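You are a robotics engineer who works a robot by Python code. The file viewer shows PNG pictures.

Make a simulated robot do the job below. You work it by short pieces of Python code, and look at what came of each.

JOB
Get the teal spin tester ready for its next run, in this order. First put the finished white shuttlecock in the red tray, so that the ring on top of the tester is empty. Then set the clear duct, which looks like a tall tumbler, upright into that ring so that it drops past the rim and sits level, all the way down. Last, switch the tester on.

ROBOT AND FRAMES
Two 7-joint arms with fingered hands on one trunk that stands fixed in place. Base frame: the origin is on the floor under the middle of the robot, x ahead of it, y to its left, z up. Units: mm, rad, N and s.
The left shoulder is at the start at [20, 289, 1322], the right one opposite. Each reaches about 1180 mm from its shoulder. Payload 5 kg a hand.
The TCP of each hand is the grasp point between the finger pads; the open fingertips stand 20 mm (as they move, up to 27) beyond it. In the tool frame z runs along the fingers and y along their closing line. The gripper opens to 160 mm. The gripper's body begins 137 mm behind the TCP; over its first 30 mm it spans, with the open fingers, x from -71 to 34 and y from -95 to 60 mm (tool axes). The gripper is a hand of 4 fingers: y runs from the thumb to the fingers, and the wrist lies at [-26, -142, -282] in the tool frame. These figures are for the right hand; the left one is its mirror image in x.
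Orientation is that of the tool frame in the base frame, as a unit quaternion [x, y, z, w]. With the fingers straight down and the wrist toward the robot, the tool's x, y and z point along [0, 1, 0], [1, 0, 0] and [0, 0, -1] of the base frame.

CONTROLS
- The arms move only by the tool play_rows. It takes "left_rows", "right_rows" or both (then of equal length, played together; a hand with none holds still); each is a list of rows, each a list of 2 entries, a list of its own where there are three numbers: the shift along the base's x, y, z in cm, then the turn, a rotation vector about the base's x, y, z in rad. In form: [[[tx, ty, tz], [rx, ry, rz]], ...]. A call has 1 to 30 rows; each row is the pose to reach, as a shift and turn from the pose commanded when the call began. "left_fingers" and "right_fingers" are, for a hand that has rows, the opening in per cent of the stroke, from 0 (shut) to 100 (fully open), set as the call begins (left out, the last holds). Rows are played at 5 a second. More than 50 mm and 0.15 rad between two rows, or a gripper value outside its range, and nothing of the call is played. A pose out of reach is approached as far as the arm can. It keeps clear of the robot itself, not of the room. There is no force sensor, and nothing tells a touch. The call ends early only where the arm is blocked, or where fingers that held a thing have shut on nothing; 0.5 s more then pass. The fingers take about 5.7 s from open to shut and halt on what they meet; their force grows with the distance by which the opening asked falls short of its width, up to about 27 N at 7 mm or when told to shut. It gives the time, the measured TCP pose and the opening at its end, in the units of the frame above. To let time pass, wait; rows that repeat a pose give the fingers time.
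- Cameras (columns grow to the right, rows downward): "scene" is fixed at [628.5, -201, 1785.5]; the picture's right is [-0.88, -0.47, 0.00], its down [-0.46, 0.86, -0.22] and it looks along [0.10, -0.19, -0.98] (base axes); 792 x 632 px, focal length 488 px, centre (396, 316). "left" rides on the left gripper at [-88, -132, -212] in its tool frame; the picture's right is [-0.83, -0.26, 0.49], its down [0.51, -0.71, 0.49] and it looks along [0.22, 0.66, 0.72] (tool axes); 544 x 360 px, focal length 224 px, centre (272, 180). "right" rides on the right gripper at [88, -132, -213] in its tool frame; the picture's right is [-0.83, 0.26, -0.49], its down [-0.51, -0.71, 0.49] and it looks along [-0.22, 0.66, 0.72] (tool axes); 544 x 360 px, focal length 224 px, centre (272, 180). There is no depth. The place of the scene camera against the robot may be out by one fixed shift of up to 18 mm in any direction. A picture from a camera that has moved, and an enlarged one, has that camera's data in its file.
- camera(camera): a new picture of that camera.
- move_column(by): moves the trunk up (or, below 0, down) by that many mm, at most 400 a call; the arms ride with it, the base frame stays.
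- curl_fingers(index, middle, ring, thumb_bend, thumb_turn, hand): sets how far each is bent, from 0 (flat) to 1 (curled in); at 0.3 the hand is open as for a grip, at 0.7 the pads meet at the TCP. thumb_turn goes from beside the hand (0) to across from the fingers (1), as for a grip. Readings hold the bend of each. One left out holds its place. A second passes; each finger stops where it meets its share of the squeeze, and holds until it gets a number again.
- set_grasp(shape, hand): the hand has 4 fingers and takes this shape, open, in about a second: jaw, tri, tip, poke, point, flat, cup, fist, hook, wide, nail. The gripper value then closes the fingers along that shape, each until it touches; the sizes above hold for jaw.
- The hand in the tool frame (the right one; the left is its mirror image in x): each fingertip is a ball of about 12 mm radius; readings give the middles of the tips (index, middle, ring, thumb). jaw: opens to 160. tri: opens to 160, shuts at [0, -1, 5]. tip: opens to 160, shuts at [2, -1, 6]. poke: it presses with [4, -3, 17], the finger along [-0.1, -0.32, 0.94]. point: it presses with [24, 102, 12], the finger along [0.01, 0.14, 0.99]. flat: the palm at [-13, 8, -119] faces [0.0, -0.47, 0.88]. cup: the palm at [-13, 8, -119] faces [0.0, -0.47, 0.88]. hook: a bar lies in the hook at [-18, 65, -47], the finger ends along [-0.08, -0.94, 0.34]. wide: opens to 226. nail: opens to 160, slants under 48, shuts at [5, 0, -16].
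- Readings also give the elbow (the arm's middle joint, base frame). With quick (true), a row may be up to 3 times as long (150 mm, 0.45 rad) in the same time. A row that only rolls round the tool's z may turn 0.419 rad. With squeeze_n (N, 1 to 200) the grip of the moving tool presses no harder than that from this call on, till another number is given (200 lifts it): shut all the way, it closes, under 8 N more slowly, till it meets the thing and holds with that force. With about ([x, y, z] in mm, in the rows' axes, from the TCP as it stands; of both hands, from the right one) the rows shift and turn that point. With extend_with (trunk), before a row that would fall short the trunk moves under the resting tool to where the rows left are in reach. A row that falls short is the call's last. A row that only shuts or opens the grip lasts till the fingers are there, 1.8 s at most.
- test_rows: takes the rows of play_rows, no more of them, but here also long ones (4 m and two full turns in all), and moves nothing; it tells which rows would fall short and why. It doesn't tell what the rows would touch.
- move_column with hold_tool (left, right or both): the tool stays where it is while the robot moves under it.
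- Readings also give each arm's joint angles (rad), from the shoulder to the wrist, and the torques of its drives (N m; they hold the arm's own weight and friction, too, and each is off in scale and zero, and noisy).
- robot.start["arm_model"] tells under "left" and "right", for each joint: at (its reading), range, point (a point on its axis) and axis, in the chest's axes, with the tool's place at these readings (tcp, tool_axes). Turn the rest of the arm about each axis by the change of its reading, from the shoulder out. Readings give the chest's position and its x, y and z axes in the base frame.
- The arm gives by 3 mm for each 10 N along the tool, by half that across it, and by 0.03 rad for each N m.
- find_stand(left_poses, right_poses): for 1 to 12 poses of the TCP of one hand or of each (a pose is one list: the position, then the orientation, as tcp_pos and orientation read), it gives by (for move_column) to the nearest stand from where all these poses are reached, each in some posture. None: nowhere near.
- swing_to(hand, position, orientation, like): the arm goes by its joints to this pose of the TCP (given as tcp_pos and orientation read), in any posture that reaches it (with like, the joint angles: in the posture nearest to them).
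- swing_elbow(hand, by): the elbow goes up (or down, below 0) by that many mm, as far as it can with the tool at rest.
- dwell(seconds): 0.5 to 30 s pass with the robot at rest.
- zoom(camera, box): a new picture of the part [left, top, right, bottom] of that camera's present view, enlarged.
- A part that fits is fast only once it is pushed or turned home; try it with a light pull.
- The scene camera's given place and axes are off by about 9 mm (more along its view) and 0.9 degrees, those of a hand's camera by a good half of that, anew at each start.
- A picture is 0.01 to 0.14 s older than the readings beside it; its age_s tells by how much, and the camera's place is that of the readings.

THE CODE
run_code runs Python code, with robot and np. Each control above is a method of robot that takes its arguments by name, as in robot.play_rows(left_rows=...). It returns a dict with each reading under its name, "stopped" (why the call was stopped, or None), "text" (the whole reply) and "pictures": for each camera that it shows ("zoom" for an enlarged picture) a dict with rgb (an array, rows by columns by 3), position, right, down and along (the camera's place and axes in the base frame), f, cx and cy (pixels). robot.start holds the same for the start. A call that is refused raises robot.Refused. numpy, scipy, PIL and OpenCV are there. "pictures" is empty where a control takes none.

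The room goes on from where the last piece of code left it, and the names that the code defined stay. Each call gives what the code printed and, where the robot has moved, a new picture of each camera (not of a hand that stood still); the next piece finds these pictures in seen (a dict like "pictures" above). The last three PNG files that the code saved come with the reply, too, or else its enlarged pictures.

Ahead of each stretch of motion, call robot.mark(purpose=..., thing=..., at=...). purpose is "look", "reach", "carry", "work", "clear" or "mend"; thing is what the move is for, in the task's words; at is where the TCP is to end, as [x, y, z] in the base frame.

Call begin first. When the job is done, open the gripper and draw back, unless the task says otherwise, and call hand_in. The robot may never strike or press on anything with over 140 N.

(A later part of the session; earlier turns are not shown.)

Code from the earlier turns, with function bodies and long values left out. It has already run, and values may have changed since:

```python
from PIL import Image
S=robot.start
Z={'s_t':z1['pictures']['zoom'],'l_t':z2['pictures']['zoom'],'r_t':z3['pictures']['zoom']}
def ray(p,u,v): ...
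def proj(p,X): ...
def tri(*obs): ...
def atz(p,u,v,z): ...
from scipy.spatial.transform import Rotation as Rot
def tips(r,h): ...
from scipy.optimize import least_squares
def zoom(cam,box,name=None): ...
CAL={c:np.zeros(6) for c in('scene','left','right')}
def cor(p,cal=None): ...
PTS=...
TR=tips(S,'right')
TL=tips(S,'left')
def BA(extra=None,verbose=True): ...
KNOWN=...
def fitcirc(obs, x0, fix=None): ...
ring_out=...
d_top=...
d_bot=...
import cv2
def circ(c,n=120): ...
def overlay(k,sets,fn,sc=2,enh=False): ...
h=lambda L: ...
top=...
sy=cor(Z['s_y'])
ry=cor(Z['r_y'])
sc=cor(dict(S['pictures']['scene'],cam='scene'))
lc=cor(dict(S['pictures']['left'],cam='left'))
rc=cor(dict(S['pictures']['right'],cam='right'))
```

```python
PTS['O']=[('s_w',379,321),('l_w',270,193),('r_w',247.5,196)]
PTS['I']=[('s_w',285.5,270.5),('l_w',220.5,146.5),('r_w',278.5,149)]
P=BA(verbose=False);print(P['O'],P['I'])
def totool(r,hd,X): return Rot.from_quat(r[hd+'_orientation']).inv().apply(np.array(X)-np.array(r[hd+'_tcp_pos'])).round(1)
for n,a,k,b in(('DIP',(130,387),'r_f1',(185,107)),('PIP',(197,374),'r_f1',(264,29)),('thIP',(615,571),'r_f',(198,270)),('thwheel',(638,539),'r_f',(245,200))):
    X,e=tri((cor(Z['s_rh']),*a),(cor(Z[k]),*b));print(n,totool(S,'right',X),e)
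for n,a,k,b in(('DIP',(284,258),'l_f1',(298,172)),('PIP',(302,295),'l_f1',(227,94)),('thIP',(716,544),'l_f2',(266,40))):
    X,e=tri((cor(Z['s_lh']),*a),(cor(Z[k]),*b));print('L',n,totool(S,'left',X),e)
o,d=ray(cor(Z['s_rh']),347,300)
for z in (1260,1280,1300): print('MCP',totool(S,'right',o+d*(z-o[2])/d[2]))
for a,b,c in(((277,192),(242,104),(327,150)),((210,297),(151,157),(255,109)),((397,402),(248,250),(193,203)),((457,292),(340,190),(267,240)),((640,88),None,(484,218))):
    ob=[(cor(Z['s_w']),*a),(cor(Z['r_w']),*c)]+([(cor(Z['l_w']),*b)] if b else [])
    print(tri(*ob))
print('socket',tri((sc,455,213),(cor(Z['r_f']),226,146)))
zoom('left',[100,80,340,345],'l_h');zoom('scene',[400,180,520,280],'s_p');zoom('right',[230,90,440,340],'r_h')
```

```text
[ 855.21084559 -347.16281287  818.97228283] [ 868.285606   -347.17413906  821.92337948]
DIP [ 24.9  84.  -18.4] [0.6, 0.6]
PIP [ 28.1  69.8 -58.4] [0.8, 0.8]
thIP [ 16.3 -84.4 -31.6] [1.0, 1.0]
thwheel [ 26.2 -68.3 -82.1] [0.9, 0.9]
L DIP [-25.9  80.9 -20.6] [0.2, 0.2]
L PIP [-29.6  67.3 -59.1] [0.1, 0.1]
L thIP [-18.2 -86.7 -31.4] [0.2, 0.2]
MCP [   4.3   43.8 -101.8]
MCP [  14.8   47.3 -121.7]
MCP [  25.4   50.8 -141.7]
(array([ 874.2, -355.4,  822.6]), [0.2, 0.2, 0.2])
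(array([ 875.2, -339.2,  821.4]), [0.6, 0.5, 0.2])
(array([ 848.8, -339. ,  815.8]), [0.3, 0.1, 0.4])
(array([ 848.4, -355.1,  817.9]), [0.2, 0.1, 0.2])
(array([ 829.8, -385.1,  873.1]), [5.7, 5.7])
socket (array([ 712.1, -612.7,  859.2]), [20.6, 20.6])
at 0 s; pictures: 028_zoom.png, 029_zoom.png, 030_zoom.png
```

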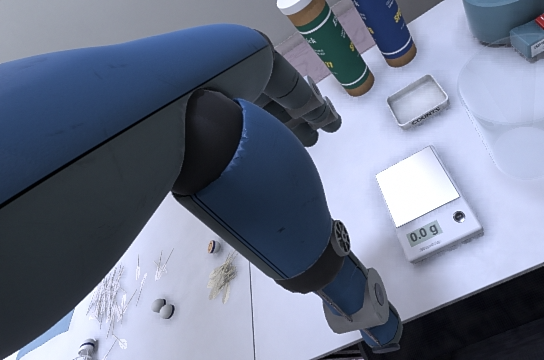

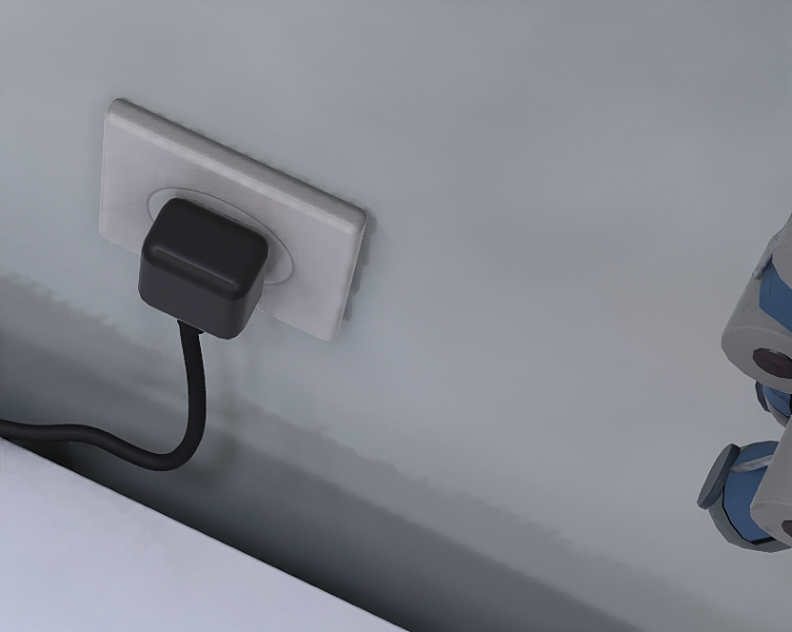

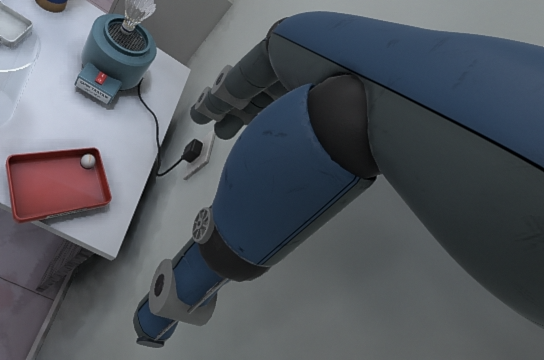

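```python
from scipy.interpolate import BSpline
CMD={'p':np.array(S['right_tcp_pos'],float),'R':Rot.from_quat([0.70711,0.70711,0,0])}
R0=CMD['R']
def path(ctrl,R1=None,vmax=42,wmax=0.12,nmin=3,rspan=(0,1)):
    C=np.array([CMD['p']]+[np.array(c,float) for c in ctrl]);k=min(2,len(C)-1)
    t=np.r_[[0]*k,np.linspace(0,1,len(C)-k+1),[1]*k];Q=BSpline(t,C,k)(np.linspace(0,1,600))
    s=np.r_[0,np.cumsum(np.linalg.norm(np.diff(Q,axis=0),axis=1))]
    w=np.zeros(3) if R1 is None else (R1*CMD['R'].inv()).as_rotvec()
    for n in range(nmin,31):
        tt=np.linspace(0,1,400);v=np.minimum(1,np.minimum(tt/0.22,(1-tt)/0.32));e=np.cumsum(v);e/=e[-1]
        u=np.interp(np.arange(n+1)/n,tt,e)
        X=np.stack([np.interp(u*s[-1],s,Q[:,i]) for i in range(3)],1);X[0]=C[0];X[-1]=C[-1]
        ur=np.clip((u-rspan[0])/(rspan[1]-rspan[0]),0,1)
        if np.linalg.norm(np.diff(X,axis=0),axis=1).max()<=vmax and np.diff(ur).max()*np.linalg.norm(w)<=wmax: break
    return [[((X[i]-C[0])/10).round(4).tolist(),(w*ur[i]).round(5).tolist()] for i in range(1,n+1)]
def show(r):
    print('t',r['clock'],'stopped',r['stopped'],'cmd',CMD['p'].round(1))
    for k in('tcp_pos','orientation','grip_width','bend','fingertips','joint angles','joint torques','elbow'): print(' ',k,r.get('right_'+k))
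    print('  chest',r.get('chest position'),'left',r.get('left_tcp_pos'))
def play(rows,**kw):
    global last
    r=robot.play_rows(right_rows=rows,**kw);last=r
    CMD['p']=CMD['p']+np.array(rows[-1][0])*10;CMD['R']=Rot.from_rotvec(rows[-1][1])*CMD['R']
    show(r)
    if r['stopped']: print(r['text'])
    return r
def rel(p,R=None): return [((np.array(p)-CMD['p'])/10).tolist(),((R or CMD['R'])*CMD['R'].inv()).as_rotvec().tolist()]
Rp=Rot.from_rotvec([0,-np.radians(45),0])*R0
print(Rp.as_matrix().round(2))
print(robot.test_rows(right_rows=[rel([976,-334,1020]),rel([976,-334,960]),rel([976,-334,1000]),rel([620,-386,900]),rel([620,-386,850]),rel([620,-386,1020]),rel([696,-194,1020]),rel([696,-194,940]),rel([696,-194,1090]),rel([965,-343,1090]),rel([965,-343,1050]),rel([965,-343,1120]),rel([750,-343,1100]),rel([860,-350,860],Rp),rel([866,-350,830],Rp)])['text'])
```

```text
[[ 0.    0.71  0.71]
 [ 1.    0.    0.  ]
 [ 0.    0.71 -0.71]]
every row is in reach
right fingertips at the last pose, as now bent (base frame): [[932.0, -337.0, 893.0], [933.0, -367.0, 893.0], [930.0, -396.0, 898.0], [800.0, -348.0, 764.0]]
at 0 s; pictures: scene
```

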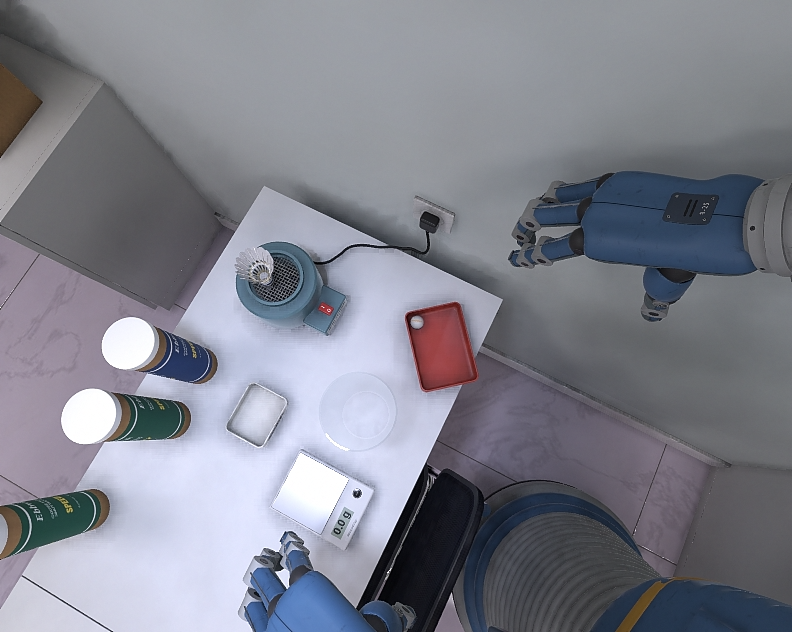

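```python
robot.mark(purpose='reach',thing='white shuttlecock',at=[976,-335,960])
r=robot.set_grasp(shape='tri',hand='right');show(r)
rows=path([[930,-340,1120],[976,-335,1010]]);print(len(rows))
r=play(rows,right_fingers=62)
def zat(cam,X,half,name):
    p=cor(dict(robot.camera(camera=cam)['pictures'][cam],cam=cam));u,v=proj(p,X)
    d=(np.array(X)-p['position'])@p['along'];hh=half*p['f']/d;H,W=p['rgb'].shape[:2];hw=hh*W/H
    return zoom(cam,[max(0,u-hw),max(0,v-hh),min(W,u+hw),min(H,v+hh)],name)
```

```text
t 0.9 stopped None cmd [ 491.5 -489.6 1158.3]
  tcp_pos [489.9, -489.1, 1159.4]
  orientation [0.708, 0.707, 0.0, -0.001]
  grip_width 158.0
  bend [0.31, 0.3, 0.94, 0.3, 0.97]
  fingertips [[14.7, 92.2, 4.8], [-14.4, 92.2, 5.7], [-44.4, -10.7, -83.7], [0.3, -92.9, 3.3]]
  joint angles [2.871, -0.052, -0.703, 2.318, -1.656, 0.569, 1.232]
  joint torques [28.32, -11.03, -1.93, -15.75, 1.92, 1.44, 0.5]
  elbow [168.1, -289.8, 1747.1]
  chest [6.6, -2.9, 1320.1] left [599.0, 9.3, 1057.1]
18
t 5.0 stopped None cmd [ 976. -335. 1010.]
  tcp_pos [975.1, -332.8, 1011.8]
  orientation [0.707, 0.707, -0.001, -0.003]
  grip_width 99.6
  bend [0.45, 0.45, 0.95, 0.45, 0.99]
  fingertips [[14.5, 60.6, 6.1], [-15.9, 62.5, 5.9], [-45.9, -10.7, -87.0], [-0.5, -63.5, 5.1]]
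  joint angles [1.861, -0.202, -0.73, 0.885, -1.916, 0.653, 2.47]
  joint torques [63.63, -1.78, -9.97, -15.9, 1.57, -2.68, 0.53]
  elbow [450.8, -222.8, 1423.5]
  chest [11.3, -1.4, 1321.5] left [601.1, 8.0, 1058.9]
at 5 s; pictures: scene, right
```

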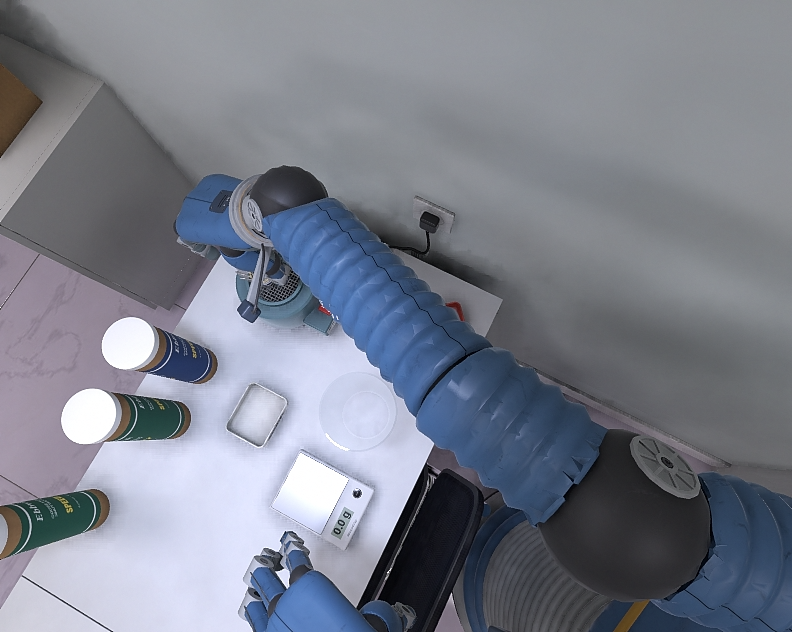

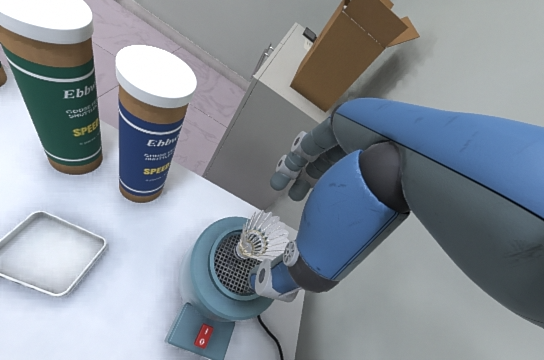

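```python
zat('right',[970,-340,930],80,'r1');zat('left',[976,-338,970],85,'l1');zat('right',[862,-347,820],30,'r1w')
T=tips(last,'right')
sets=[circ([976.7,-338.1,968.4,33.4],32),circ([964.9,-347.5,883,55.7],60),circ([964.9,-347.5,883,50.2],60),T,[P['O'],P['I']]]
for k in('r1','l1','r1w'): overlay(k,sets,k+'.png')
print(T,Z['l1']['position'],Z['r1']['position'])
print(proj(cor(Z['r1w']),[P['O'],P['I']]))
```

```text
[[1035.66463447 -318.28231724 1005.3982863 ]
 [1037.56549232 -348.68274616 1005.50153645]
 [ 964.89201967 -378.94600983 1098.72895325]
 [ 911.57215827 -333.28607914 1007.05794852]] [ 467.9  -80.9 1270.7] [ 845.8 -246.  1225.3]
[[250.74234228 230.99183419]
 [291.731831   139.46075745]]
at 5 s; pictures: r1.png, l1.png, r1w.png
```

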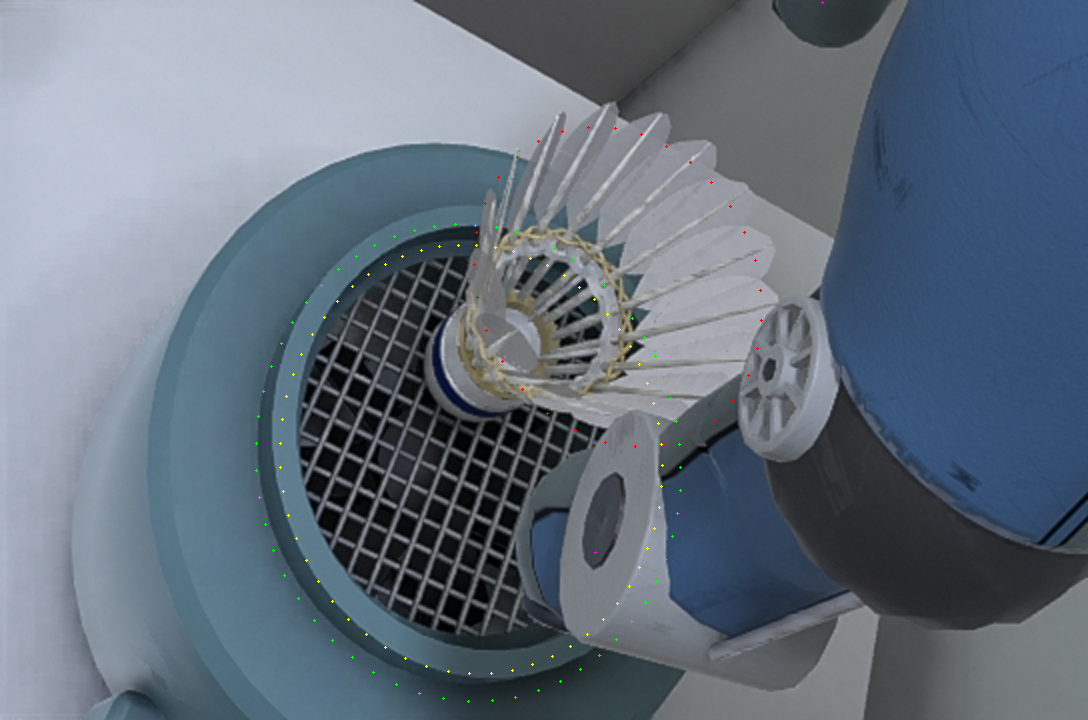

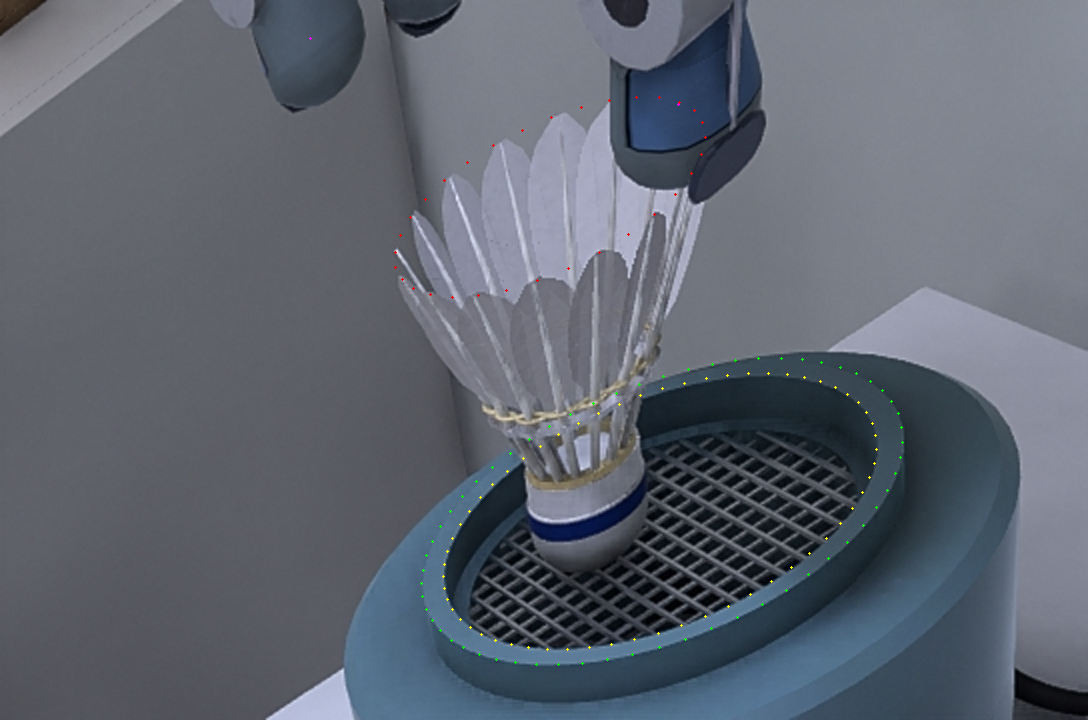

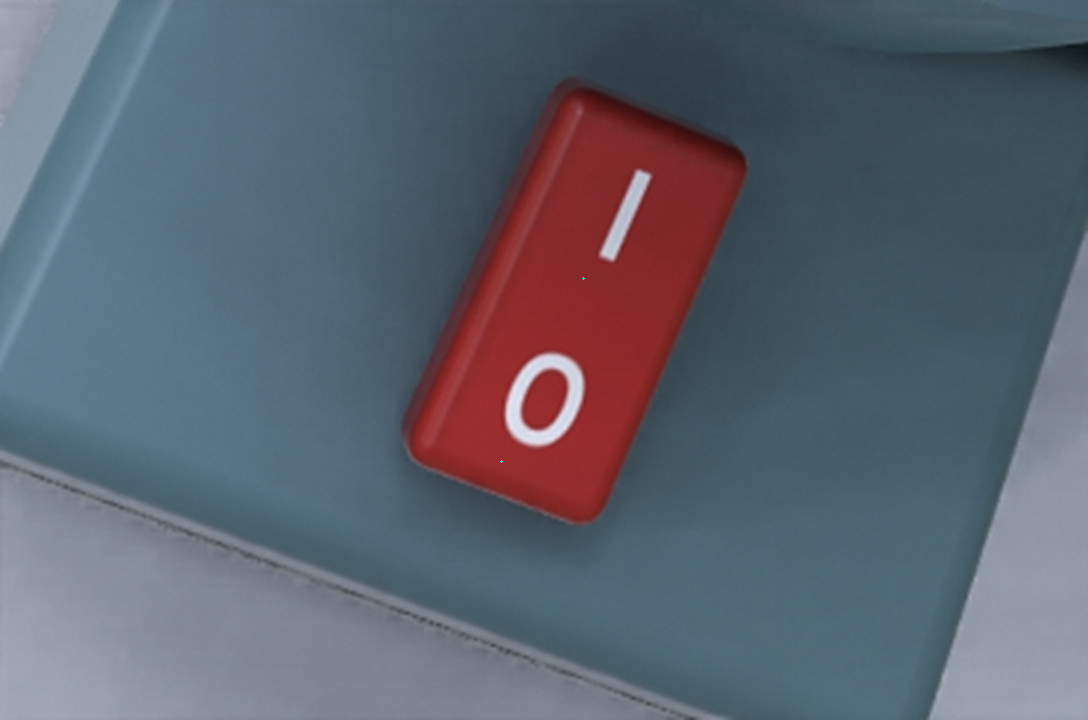

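```python
PTS['O'].append(('r1w',544.5/2,399.5/2));PTS['I'].append(('r1w',625/2,215.5/2))
PTS['tFR'].append(('l1',926/2,287/2))
CIR={
'ringin':({'s_r':h([(760,229),(1143,610),(720,1020),(322,680),(1040,338),(1055,857),(420,905)]),'l_r':h([(295,520),(400,590),(600,323),(718,395),(600,535),(340,432)]),'r_r':h([(319,365),(410,284),(652,480),(560,555),(430,513)]),
  'r1':h([(460,226),(297,420),(500,650),(350,280),(370,590)]),'l1':h([(444,582),(540,649),(770,375),(878,445),(750,586)])},[964.9,-347.5,883,50.2]),
'ringout':({'s_r':h([(760,186),(1190,600),(710,1064),(276,690),(1075,310),(1090,883),(388,936)]),'l_r':h([(275,520),(408,605),(620,309),(745,390),(628,534),(330,423)]),'r_r':h([(300,360),(420,269),(669,490),(560,570),(415,519)]),
  'r1':h([(460,205),(272,420),(500,678)]),'l1':h([(422,585),(540,666),(785,359),(904,443)])},[964.9,-347.5,883,55.7]),
'sh':(dict(top,r1=h([(518,149),(561,113),(613,103),(664,114),(710,142),(746,188),(772,246),(490,190)])),[976.7,-338.1,968.4,33.4]),
'dtop':(d_top,[696.8,-199,953,65.3]),'dbot':(d_bot,[695,-197.4,762,48.5])}
KNOWN+=[('l1',308/2,42/2,T[0],1.5),('l1',686/2,112/2,T[3],2)]
def gkey(p): return (p['cam'],)+tuple(np.round(p['position'],1))
GRP={}
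def cor(p,cal=None,grp=None):
    c=(cal or CAL)[p['cam']]+(GRP if grp is None else grp).get(gkey(p),0)
    A=np.array([p['right'],p['down'],p['along']]).T
    U,_,Vt=np.linalg.svd(A);A=U@Vt
    B=A@Rot.from_rotvec(c[3:]).as_matrix()
    q=dict(p);q['position']=np.array(p['position'])+A@c[:3];q['right'],q['down'],q['along']=B.T
    return q
def rays(p,uv):
    uv=np.array(uv,float);return p['along']+np.outer((uv[:,0]-p['cx'])/p['f'],p['right'])+np.outer((uv[:,1]-p['cy'])/p['f'],p['down'])
def BA(verbose=True):
    names=list(PTS);cams=list(CAL);cn=list(CIR)
    used=set(k for n in names for k,_,_ in PTS[n])|set(k for c in cn for k in CIR[c][0])|set(k[0] for k in KNOWN)
    gs=sorted(set(gkey(Z[k]) for k in used if Z[k]['cam']!='scene'))
    a=18+6*len(gs);b=a+3*len(names)
    x0=np.concatenate([CAL[c] for c in cams]+[GRP.get(g,np.zeros(6)) for g in gs]+[tri(*[(cor(Z[k]),u,v) for k,u,v in PTS[n]])[0] for n in names]+[CIR[c][1] for c in cn])
    def un(x): return ({c:x[6*i:6*i+6] for i,c in enumerate(cams)},{g:x[18+6*i:24+6*i] for i,g in enumerate(gs)},{**{n:x[a+3*i:a+3+3*i] for i,n in enumerate(names)},**{c:x[b+4*i:b+4+4*i] for i,c in enumerate(cn)}})
    def f(x):
        cal,grp,P=un(x);r=[];C={k:cor(Z[k],cal,grp) for k in used}
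        for n in names:
            for k,u,v in PTS[n]:
                p=C[k];d=np.linalg.norm(P[n]-p['position'])
                r+=list((proj(p,P[n])-[u,v])/np.hypot(0.7,0.25*p['f']/d))
        for c in cn:
            q=P[c]
            for k,pts in CIR[c][0].items():
                p=C[k];D=rays(p,pts);X=p['position']+D*((q[2]-p['position'][2])/D[:,2])[:,None]
                r+=list((np.linalg.norm(X[:,:2]-q[:2],axis=1)-q[3])/(0.9 if c[0]=='d' else 0.5))
        for k,u,v,X,s in KNOWN:
            p=C[k];d=np.linalg.norm(X-p['position'])
            r+=list((proj(p,X)-[u,v])*d/p['f']/s)
        r+=list(cal['scene']/[10,10,14,.011,.011,.011])
        for c in('left','right'): r+=list(cal[c]/[3.5,3.5,5,.006,.006,.006])
        for g in gs: r+=list(grp[g]/[.7,.7,.7,.0012,.0012,.0012])
        r.append((P['tNR'][2]-P['tFR'][2])/0.5);r.append((P['tNR'][2]-P['dbot'][2])/1)
        r+=list((P['ringin'][:3]-P['ringout'][:3])/0.1);r+=list((P['dtop'][:2]-P['dbot'][:2])/0.2)
        for n in('pNR','pNL','pFL'): r.append((P[n][2]-P['pFR'][2])/0.3)
        return np.array(r)
    s=least_squares(f,x0,x_scale=np.r_[np.tile([1,1,1,.001,.001,.001],3+len(gs)),np.ones(len(x0)-a)],loss='soft_l1',f_scale=2)
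    cal,grp,P=un(s.x);CAL.update(cal);GRP.update(grp)
    sd=un(np.sqrt(np.diag(np.linalg.inv(s.jac.T@s.jac))))[2]
    if verbose:
        print('cost',2*s.cost,len(s.fun)-len(x0))
        for c in cams: print(c,CAL[c].round(4))
        for g in gs: print(g[0],np.array(g[1:]),GRP[g].round(4))
        for n in P: print(n,P[n].round(1),sd[n].round(1))
    return P
P=BA()
```

```text
cost 103.0053058291856 164
scene [ 7.3455 -1.3989  4.2377  0.0051 -0.0039  0.0224]
left [-4.7547  1.8551  3.6145 -0.0004 -0.0025 -0.0069]
right [-6.69    7.1471 -4.692   0.0102  0.0062  0.0007]
left [ 467.9  -80.9 1270.7] [ 0.1564  0.0868  0.0818  0.0001 -0.0003 -0.0002]
left [ 467.9  -80.4 1270.4] [-0.3209 -0.0149 -0.015  -0.0002  0.0002 -0.0001]
right [ 359.5 -401.3 1370.9] [ 0.1933 -0.458  -0.139   0.0007  0.0007 -0.0003]
right [ 845.8 -246.  1225.3] [-0.4003  0.7129  0.0551 -0.0004 -0.0004  0.0004]
O [ 858.9 -348.8  818.5] [1.2 0.7 1.2]
I [ 872.1 -348.8  821.4] [1.2 0.7 1.2]
pFR [777.4 -76.2 787.4] [1.2 0.7 1.6]
pNR [668.8 -75.8 787.4] [1.1 0.7 1.6]
pNL [668.1  37.2 787.5] [1.1 0.9 1.6]
pFL [776.9  37.8 787.4] [1.3 0.8 1.6]
tare [642.  -59.3 785.7] [1.1 0.8 1.9]
tNR [ 549.2 -549.5  759.7] [1.1 1.1 1.6]
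tFR [1148.2 -547.6  759.7] [2.2 1.3 1.6]
cork [ 690.7 -417.1  775.5] [1.1 0.8 1.6]
ringin [ 969.3 -349.   882.8   50.5] [1.3 0.7 1.1 0.2]
ringout [ 969.2 -349.   882.8   56.2] [1.3 0.7 1.1 0.2]
sh [ 980.4 -339.   969.    33.7] [1.3 0.7 1.  0.1]
dtop [ 698.8 -199.2  951.8   65.7] [1.  0.6 1.2 0.3]
dbot [ 698.8 -199.1  759.6   48.8] [1.  0.6 1.7 0.3]
at 5 s; pictures: none, as the robot has not moved
```

```python
robot.mark(purpose='reach',thing='white shuttlecock',at=[982,-339,960])
r=play(path([[982,-339.8,995],[982,-339.8,958]],vmax=18),right_fingers=55)
ZERO=[[0,0,0],[0,0,0]]
r=play([ZERO],right_fingers=0,squeeze_n=3)
zat('right',[980,-340,950],70,'r2');zat('left',[980,-339,945],85,'l2')
```

```text
t 6.5 stopped None cmd [ 982.  -339.8  958. ]
  tcp_pos [984.4, -337.2, 956.9]
  orientation [0.707, 0.707, -0.001, -0.003]
  grip_width 87.7
  bend [0.48, 0.48, 0.95, 0.48, 1.0]
  fingertips [[15.4, 56.4, 5.9], [-14.6, 56.4, 5.9], [-45.9, -10.7, -87.0], [0.4, -56.5, 4.5]]
  joint angles [1.773, -0.164, -0.705, 0.806, -1.93, 0.602, 2.48]
  joint torques [62.99, -1.92, -8.9, -15.82, 1.34, -2.8, 0.55]
  elbow [459.7, -237.3, 1385.6]
  chest [11.2, -1.4, 1321.9] left [601.1, 8.1, 1058.9]
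t 8.6 stopped None cmd [ 982.  -339.8  958. ]
  tcp_pos [982.8, -338.1, 956.9]
  orientation [0.707, 0.707, -0.001, -0.002]
  grip_width 49.5
  bend [0.59, 0.58, 0.98, 0.57, 1.0]
  fingertips [[14.7, 33.6, 6.3], [-14.9, 35.8, 6.6], [-45.2, -9.8, -94.1], [0.3, -40.8, 4.8]]
  joint angles [1.773, -0.164, -0.703, 0.808, -1.929, 0.6, 2.478]
  joint torques [63.85, -1.23, -8.78, -16.19, 1.35, -2.58, 0.55]
  elbow [462.2, -237.5, 1384.5]
  chest [11.3, -1.4, 1321.8] left [601.3, 8.0, 1058.8]
at 9 s; pictures: scene, right, 045_zoom.png, 047_zoom.png
```

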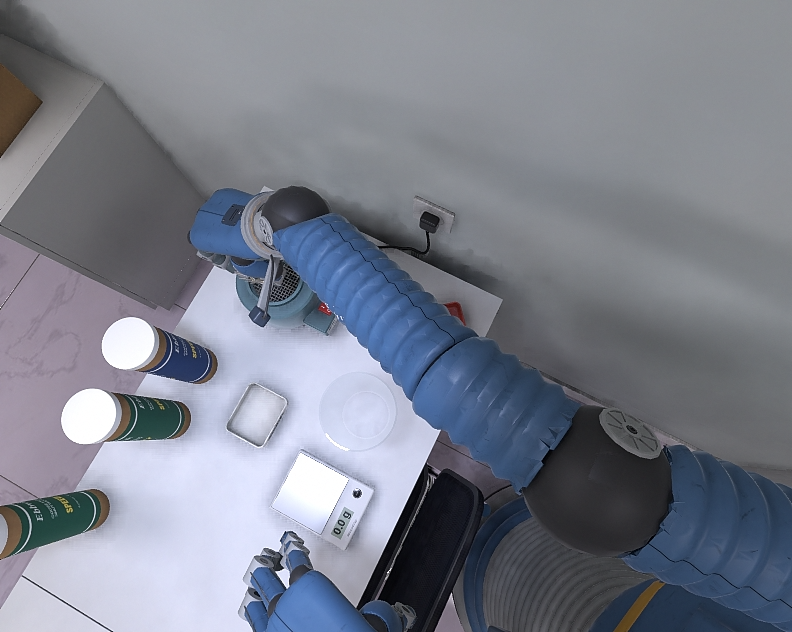

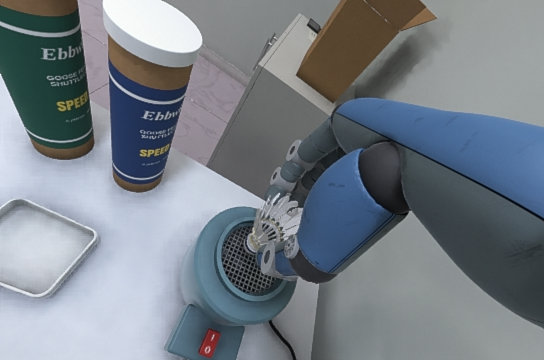

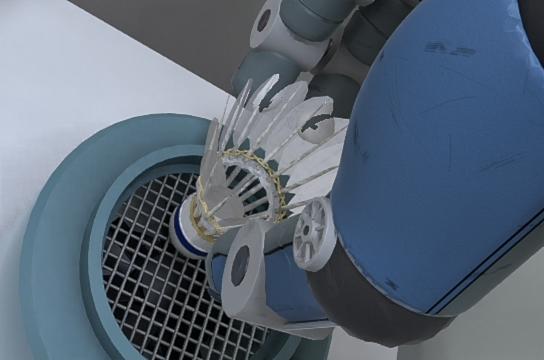

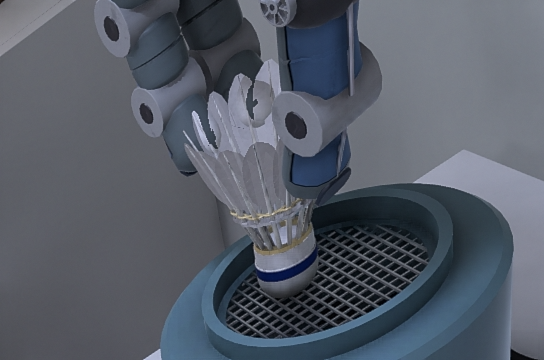

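```python
sy=cor(Z['s_y']);ry=cor(Z['r_y'])
TC=np.array([tri((sy,*a),(ry,*b))[0] for a,b in(((166,175),(353,63)),((440,120),(385,186)),((541,522),(160,232)),((254,583),(141,81)))]);print(TC,TC.mean(0))
tx,ty=TC.mean(0)[:2]+[0,4]
robot.mark(purpose='carry',thing='white shuttlecock',at=[float(tx),float(ty),849])
rows=path([[982,-340,1035],[tx,ty,1035],[tx,ty,875]],vmax=38);print(len(rows),np.array([q[0] for q in rows[:6]]))
r=play(rows)
zat('right',[tx,ty,830],75,'r3');zat('left',[tx,ty,830],85,'l3');zat('scene',[tx,ty,800],100,'s3')
```

```text
[[ 718.6 -420.8  787.9]
 [ 631.6 -491.   787.8]
 [ 527.7 -364.6  784.4]
 [ 616.1 -293.3  788.1]] [ 623.5   -392.425  787.05 ]
18 [[ -0.0192  -0.0039   0.4947]
 [ -0.3135  -0.0473   1.9019]
 [ -1.5827  -0.2239   3.8962]
 [ -4.333   -0.6001   5.7102]
 [ -7.8762  -1.0816   6.8248]
 [-11.5482  -1.5791   7.4001]]
t 13.4 stopped None cmd [ 623.5 -388.4  875. ]
  tcp_pos [622.4, -384.1, 875.7]
  orientation [0.708, 0.706, 0.0, -0.002]
  grip_width 47.9
  bend [0.59, 0.58, 0.99, 0.57, 1.0]
  fingertips [[14.7, 33.6, 6.3], [-14.5, 35.0, 7.5], [-44.8, -9.4, -95.1], [1.2, -41.5, 5.2]]
  joint angles [2.124, -0.185, -0.438, 2.089, -0.651, 0.733, 0.744]
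  joint torques [45.01, -2.75, -7.38, -5.87, 1.43, 2.79, 0.6]
  elbow [411.9, -219.8, 1529.2]
  chest [10.1, -1.3, 1321.4] left [601.0, 8.5, 1058.6]
at 13 s; pictures: scene, right, 051_zoom.png, 053_zoom.png, 055_zoom.png
```

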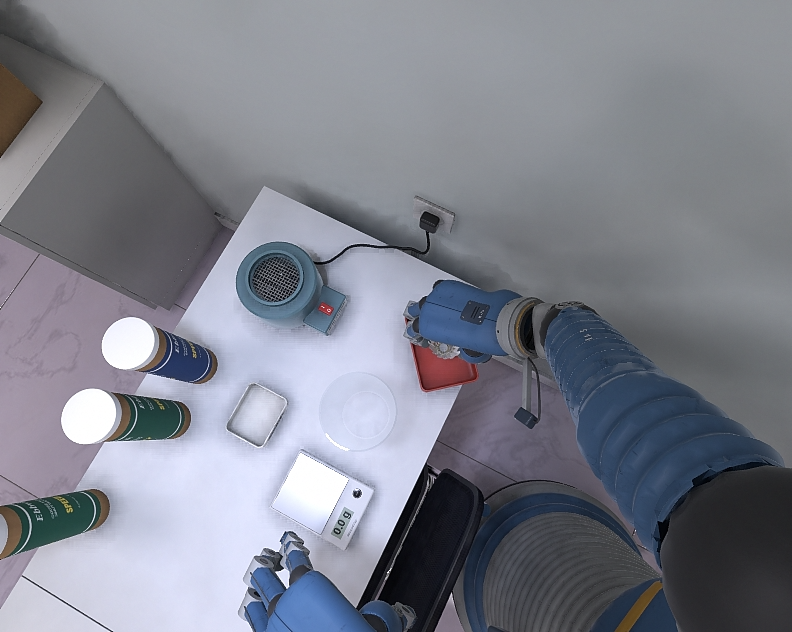

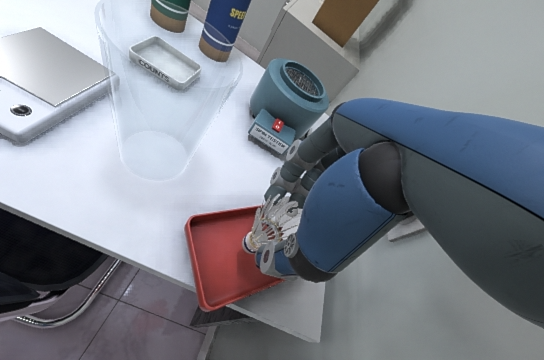

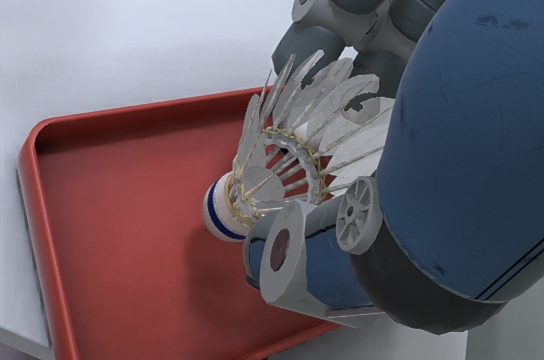

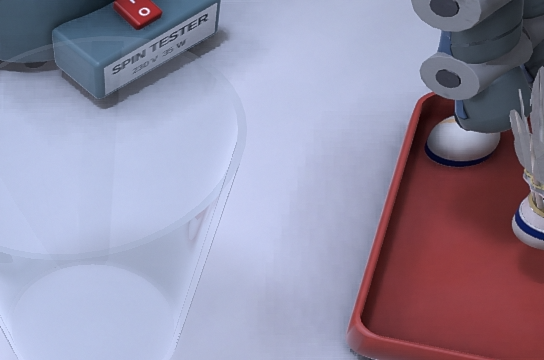

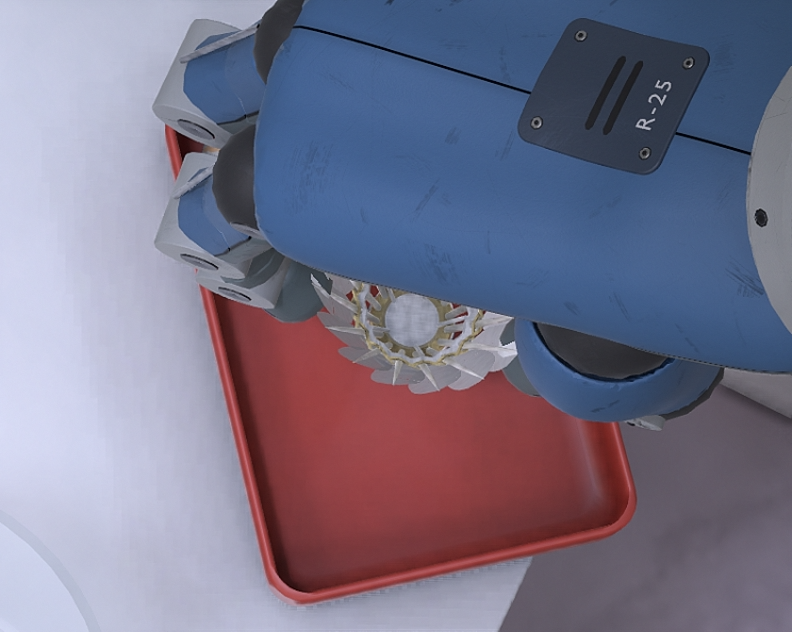

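```python
print('corktop',tri((cor(Z['s3']),411,319),(cor(Z['r3']),262,190)))
print('corktop before',tri((cor(Z['l2']),283,240),(cor(Z['r2']),224,205)))
print('cork ball',tri((cor(Z['l3']),543,222),(cor(Z['r3']),234,209)))
print('cork ball before',tri((cor(Z['l2']),287,270),(cor(Z['r2']),202,226)))
zat('right',[862,-347,820],30,'r3w');zat('right',[690,-40,787],70,'r3s');zat('right',[699,-199,860],150,'r3d');zat('right',[969,-349,883],60,'r3r')
overlay('r3w',[[P['O'],P['I']]],'a.png');overlay('r3s',[[P[k] for k in('tare','pNR','pFR','pFL')]],'b.png');overlay('r3d',[circ(P['dtop'],40),circ(P['dbot'],30)],'c.png',enh=True)
```

```text
corktop (array([ 618.2, -385. ,  827.8]), [0.9, 0.9])
corktop before (array([ 992.8, -345.1,  891.5]), [0.1, 0.1])
cork ball (array([ 623.4, -389.1,  791.8]), [0.9, 0.9])
cork ball before (array([ 983.8, -341.1,  880.9]), [0.8, 0.8])
at 13 s; pictures: a.png, b.png, c.png
```

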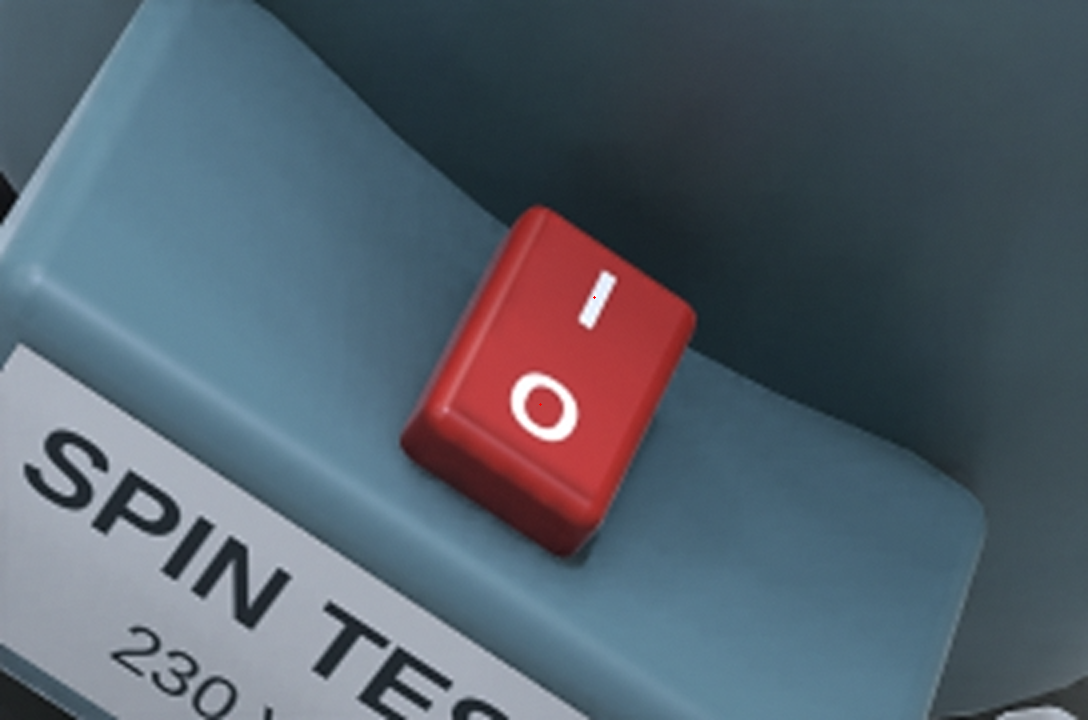

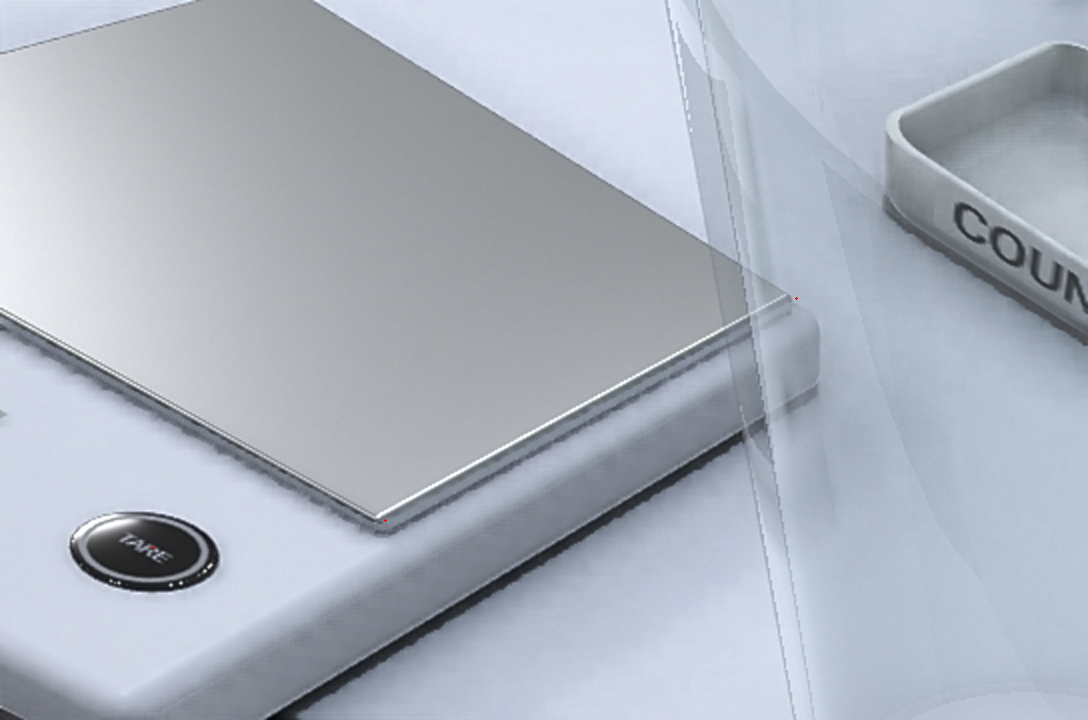

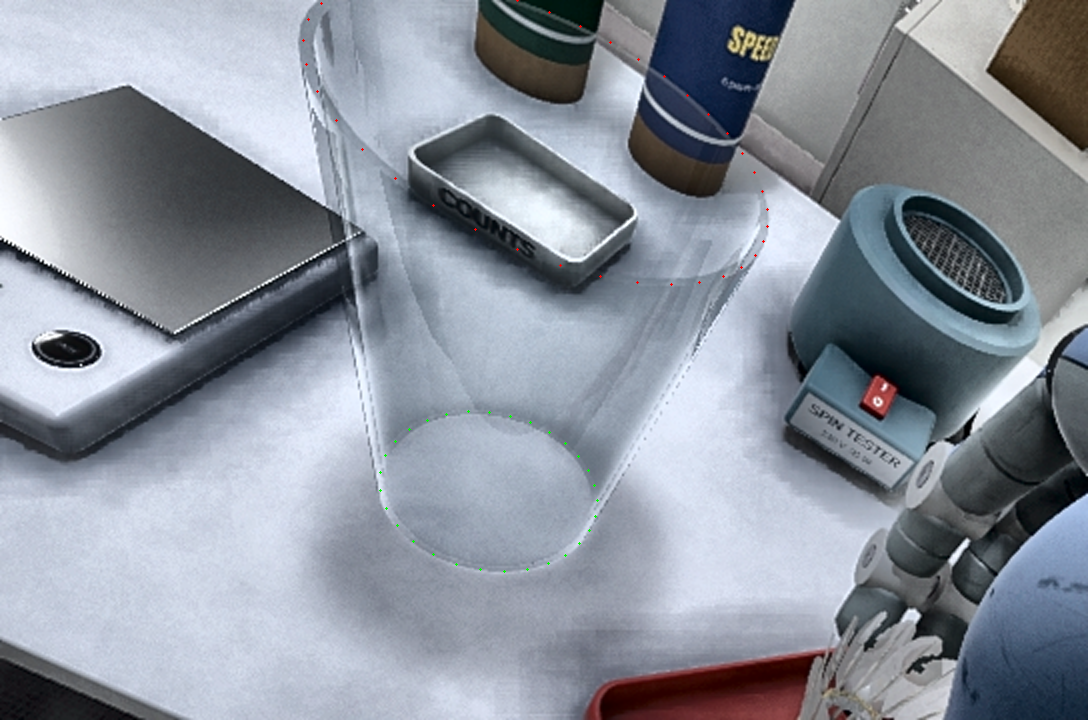

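```python
PTS['O'].append(('r3w',544/2,407/2));PTS['I'].append(('r3w',597/2,300/2))
PTS['tare'].append(('r3s',145/2,549/2));PTS['pNR'].append(('r3s',379/2,518/2));PTS['pFR'].append(('r3s',791/2,295/2));PTS['pFL'].append(('r3d',128/2,86/2))
d_top['r3d']=h([(299,45),(769,220),(672,283),(700,100)]);d_bot['r3d']=h([(500,572),(470,411),(433,555),(560,559)])
P=BA(False);print({k:P[k].round(1) for k in('O','I','ringin','dtop','dbot','tNR')})
robot.mark(purpose='carry',thing='white shuttlecock',at=[625,-389,847])
r=play(path([[625,-391,846.5]],vmax=12))
robot.mark(purpose='clear',thing='white shuttlecock',at=[625,-389,847])
r=play([ZERO],right_fingers=58)
zat('right',[tx,ty,810],75,'r4');zat('scene',[tx,ty,800],100,'s4')
```

```text
{'O': array([ 858.4, -348.8,  818.7]), 'I': array([ 871.7, -348.8,  821.5]), 'ringin': array([ 968.7, -348.9,  882.9,   50.5]), 'dtop': array([ 698.3, -199.2,  952.9,   65.7]), 'dbot': array([ 698.3, -199.1,  760.2,   48.8]), 'tNR': array([ 548.9, -549.4,  760. ])}
t 14.4 stopped None cmd [ 625.  -391.   846.5]
  tcp_pos [622.8, -389.2, 850.3]
  orientation [0.707, 0.707, 0.0, -0.003]
  grip_width 47.6
  bend [0.59, 0.58, 0.99, 0.57, 1.0]
  fingertips [[14.7, 33.6, 6.3], [-14.5, 35.0, 7.5], [-44.8, -9.4, -95.1], [1.2, -41.5, 5.2]]
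  joint angles [2.059, -0.18, -0.445, 2.053, -0.623, 0.757, 0.735]
  joint torques [45.04, -3.21, -8.41, -4.92, 1.47, 2.83, 0.53]
  elbow [427.9, -225.2, 1499.6]
  chest [10.5, -1.4, 1321.6] left [601.3, 8.5, 1058.6]
t 15.8 stopped None cmd [ 625.  -391.   846.5]
  tcp_pos [623.1, -390.1, 849.5]
  orientation [0.708, 0.706, 0.0, -0.002]
  grip_width 93.1
  bend [0.47, 0.47, 0.95, 0.47, 1.0]
  fingertips [[16.8, 58.1, 5.4], [-14.7, 59.7, 6.2], [-45.5, -11.0, -86.1], [0.4, -61.1, 4.8]]
  joint angles [2.056, -0.18, -0.447, 2.053, -0.618, 0.759, 0.731]
  joint torques [45.93, -3.19, -8.21, -4.91, 1.48, 2.85, 0.54]
  elbow [426.4, -225.6, 1501.3]
  chest [10.3, -1.5, 1321.6] left [601.2, 8.4, 1058.6]
at 16 s; pictures: scene, right, 068_zoom.png, 070_zoom.png
```

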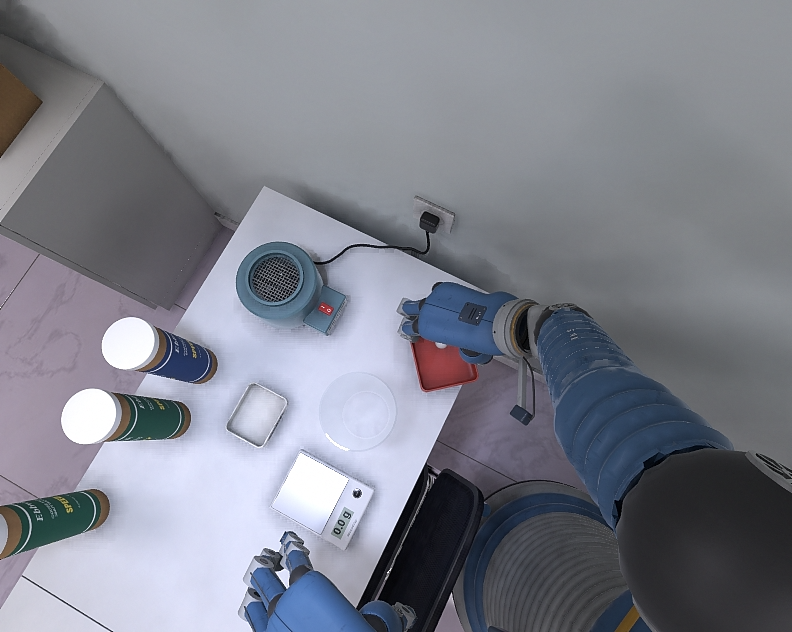

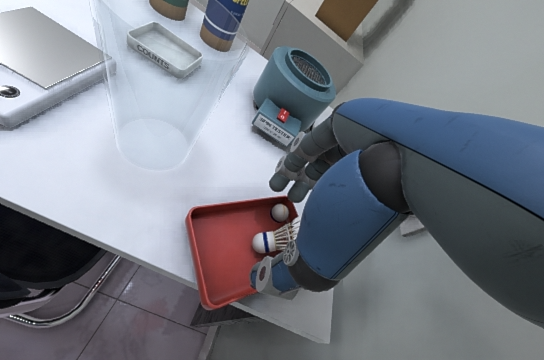

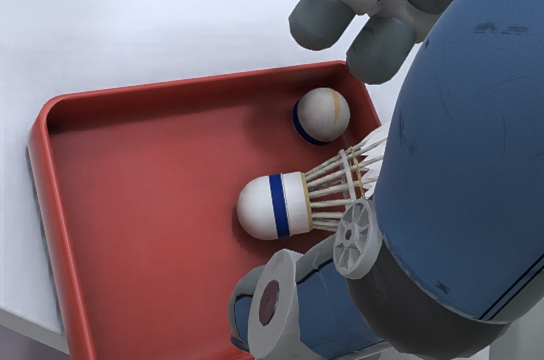

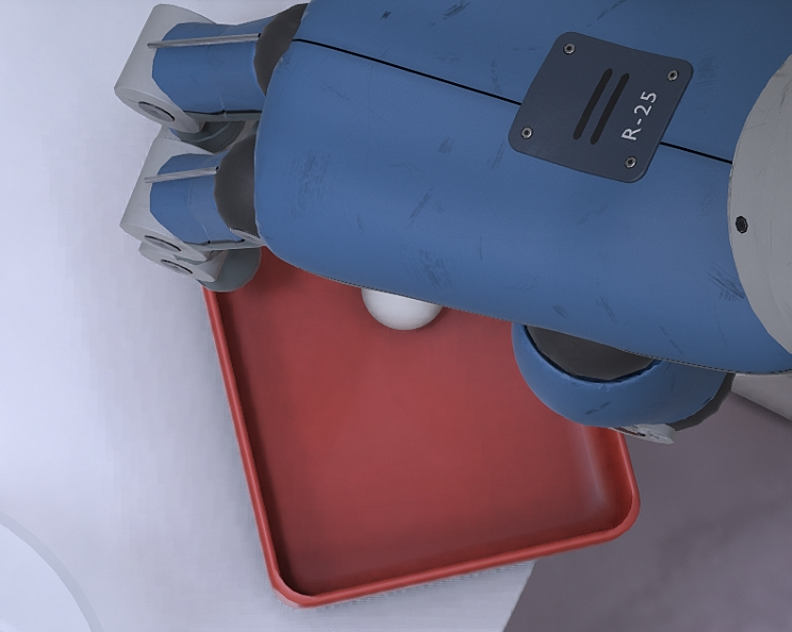

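```python
zoom('right',[240,130,345,200],'r4f');zoom('right',[225,230,330,300],'r4t');zoom('left',[470,70,544,170],'l4')
```

```text
at 16 s; pictures: 072_zoom.png, 073_zoom.png, 074_zoom.png
```

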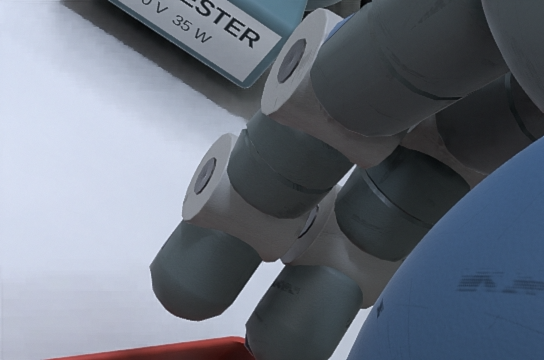

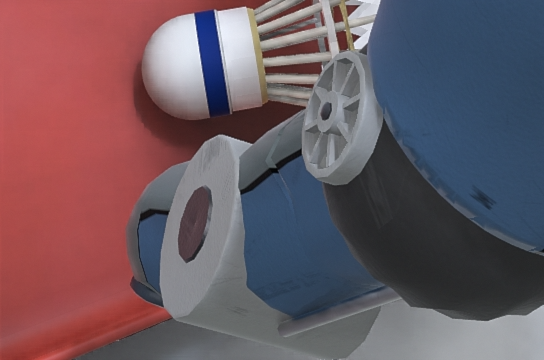

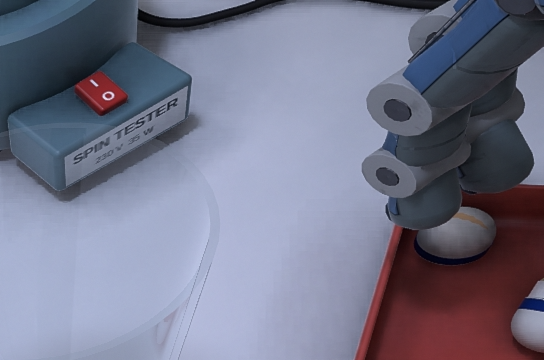

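```python
for n,a,b,c in(('DIP',(178,267),(205,176),(386,176)),('PIP',(160,240),(292,61),(397,110))):
    X,e=tri((cor(Z['s4']),*a),(cor(Z['r4f']),*b),(cor(Z['l4']),*c));print(n,totool(last,'right',X),e)
X,e=tri((cor(Z['s4']),649,433),(cor(Z['r4t']),326,111));print('wheel',totool(last,'right',X),e)
o,d=ray(cor(Z['r4t']),194,224);o=totool(last,'right',o);d=Rot.from_quat(last['right_orientation']).inv().apply(d);print('IP',o+d*(17-o[0])/d[0])
for n,a,k,b in(('DIP',(130,387),'r_f1',(185,107)),('PIP',(197,374),'r_f1',(264,29)),('thIP',(615,571),'r_f',(198,270)),('thwheel',(638,539),'r_f',(245,200))):
    X,e=tri((cor(Z['s_rh']),*a),(cor(Z[k]),*b));print('open',n,totool(S,'right',X),e)
```

```text
DIP [ 31.2  65.2 -19. ] [0.6, 0.3, 0.4]
PIP [ 33.2  69.8 -58.1] [0.5, 0.6, 0.7]
wheel [ 25.7 -74.1 -86.1] [1.4, 1.4]
IP [ 17.         -72.49382731 -30.83895925]
open DIP [ 24.9  83.6 -18.1] [0.6, 0.6]
open PIP [ 28.3  69.2 -58.1] [0.8, 0.8]
open thIP [ 16.5 -85.5 -30.5] [1.1, 1.1]
open thwheel [ 26.6 -69.7 -81.1] [0.9, 0.9]
at 16 s; pictures: none, as the robot has not moved
```

```python
robot.mark(purpose='reach',thing='clear duct',at=[699,-199,945])
rows=path([[625,-391,1040],[699.5,-201,1040],[699.5,-201,985]],vmax=38);print(np.array([q[0] for q in rows])*10+CMD['p'])
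r=play(rows,right_fingers=100)
zat('right',[698,-199,900],150,'r5');zat('left',[698,-199,900],140,'l5');zat('scene',[660,-330,800],200,'s5')
T=tips(last,'right');print(T)
for k in('r5','l5','s5'): overlay(k,[circ(P['dtop'],40),circ(P['dbot'],30),T],k+'.png')
```

```text
[[ 625.01  -390.975  852.653]
 [ 625.155 -390.604  870.685]
 [ 625.85  -388.832  900.546]
 [ 627.707 -384.096  936.762]
 [ 631.186 -375.224  972.072]
 [ 637.208 -359.865 1004.633]
 [ 646.888 -335.178 1029.454]
 [ 659.593 -302.776 1039.744]
 [ 672.94  -268.737 1038.668]
 [ 685.649 -236.325 1031.625]
 [ 694.607 -213.48  1017.643]
 [ 698.597 -203.303 1000.791]
 [ 699.45  -201.127  988.941]
 [ 699.5   -201.     985.   ]]
t 19.3 stopped None cmd [ 699.5 -201.   985. ]
  tcp_pos [696.9, -198.7, 989.5]
  orientation [0.707, 0.707, 0.0, -0.002]
  grip_width 158.4
  bend [0.31, 0.3, 0.95, 0.3, 0.97]
  fingertips [[15.3, 88.8, 6.4], [-15.3, 91.9, 6.2], [-45.5, -11.0, -86.1], [-0.2, -92.6, 2.9]]
  joint angles [2.421, -0.335, -0.101, 1.977, -0.661, 0.269, 0.955]
  joint torques [45.64, 5.04, -6.11, -12.65, 0.83, 2.49, 0.57]
  elbow [325.4, -143.2, 1617.5]
  chest [10.4, -0.8, 1319.1] left [600.3, 7.9, 1057.5]
[[ 785.68160132 -183.38160132  982.89213126]
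 [ 788.78203225 -213.98203225  982.99679765]
 [ 686.14342534 -244.44342534 1075.50171591]
 [ 604.29216607 -198.89216607  986.8614083 ]]
at 19 s; pictures: scene, right, r5.png, l5.png, s5.png
```

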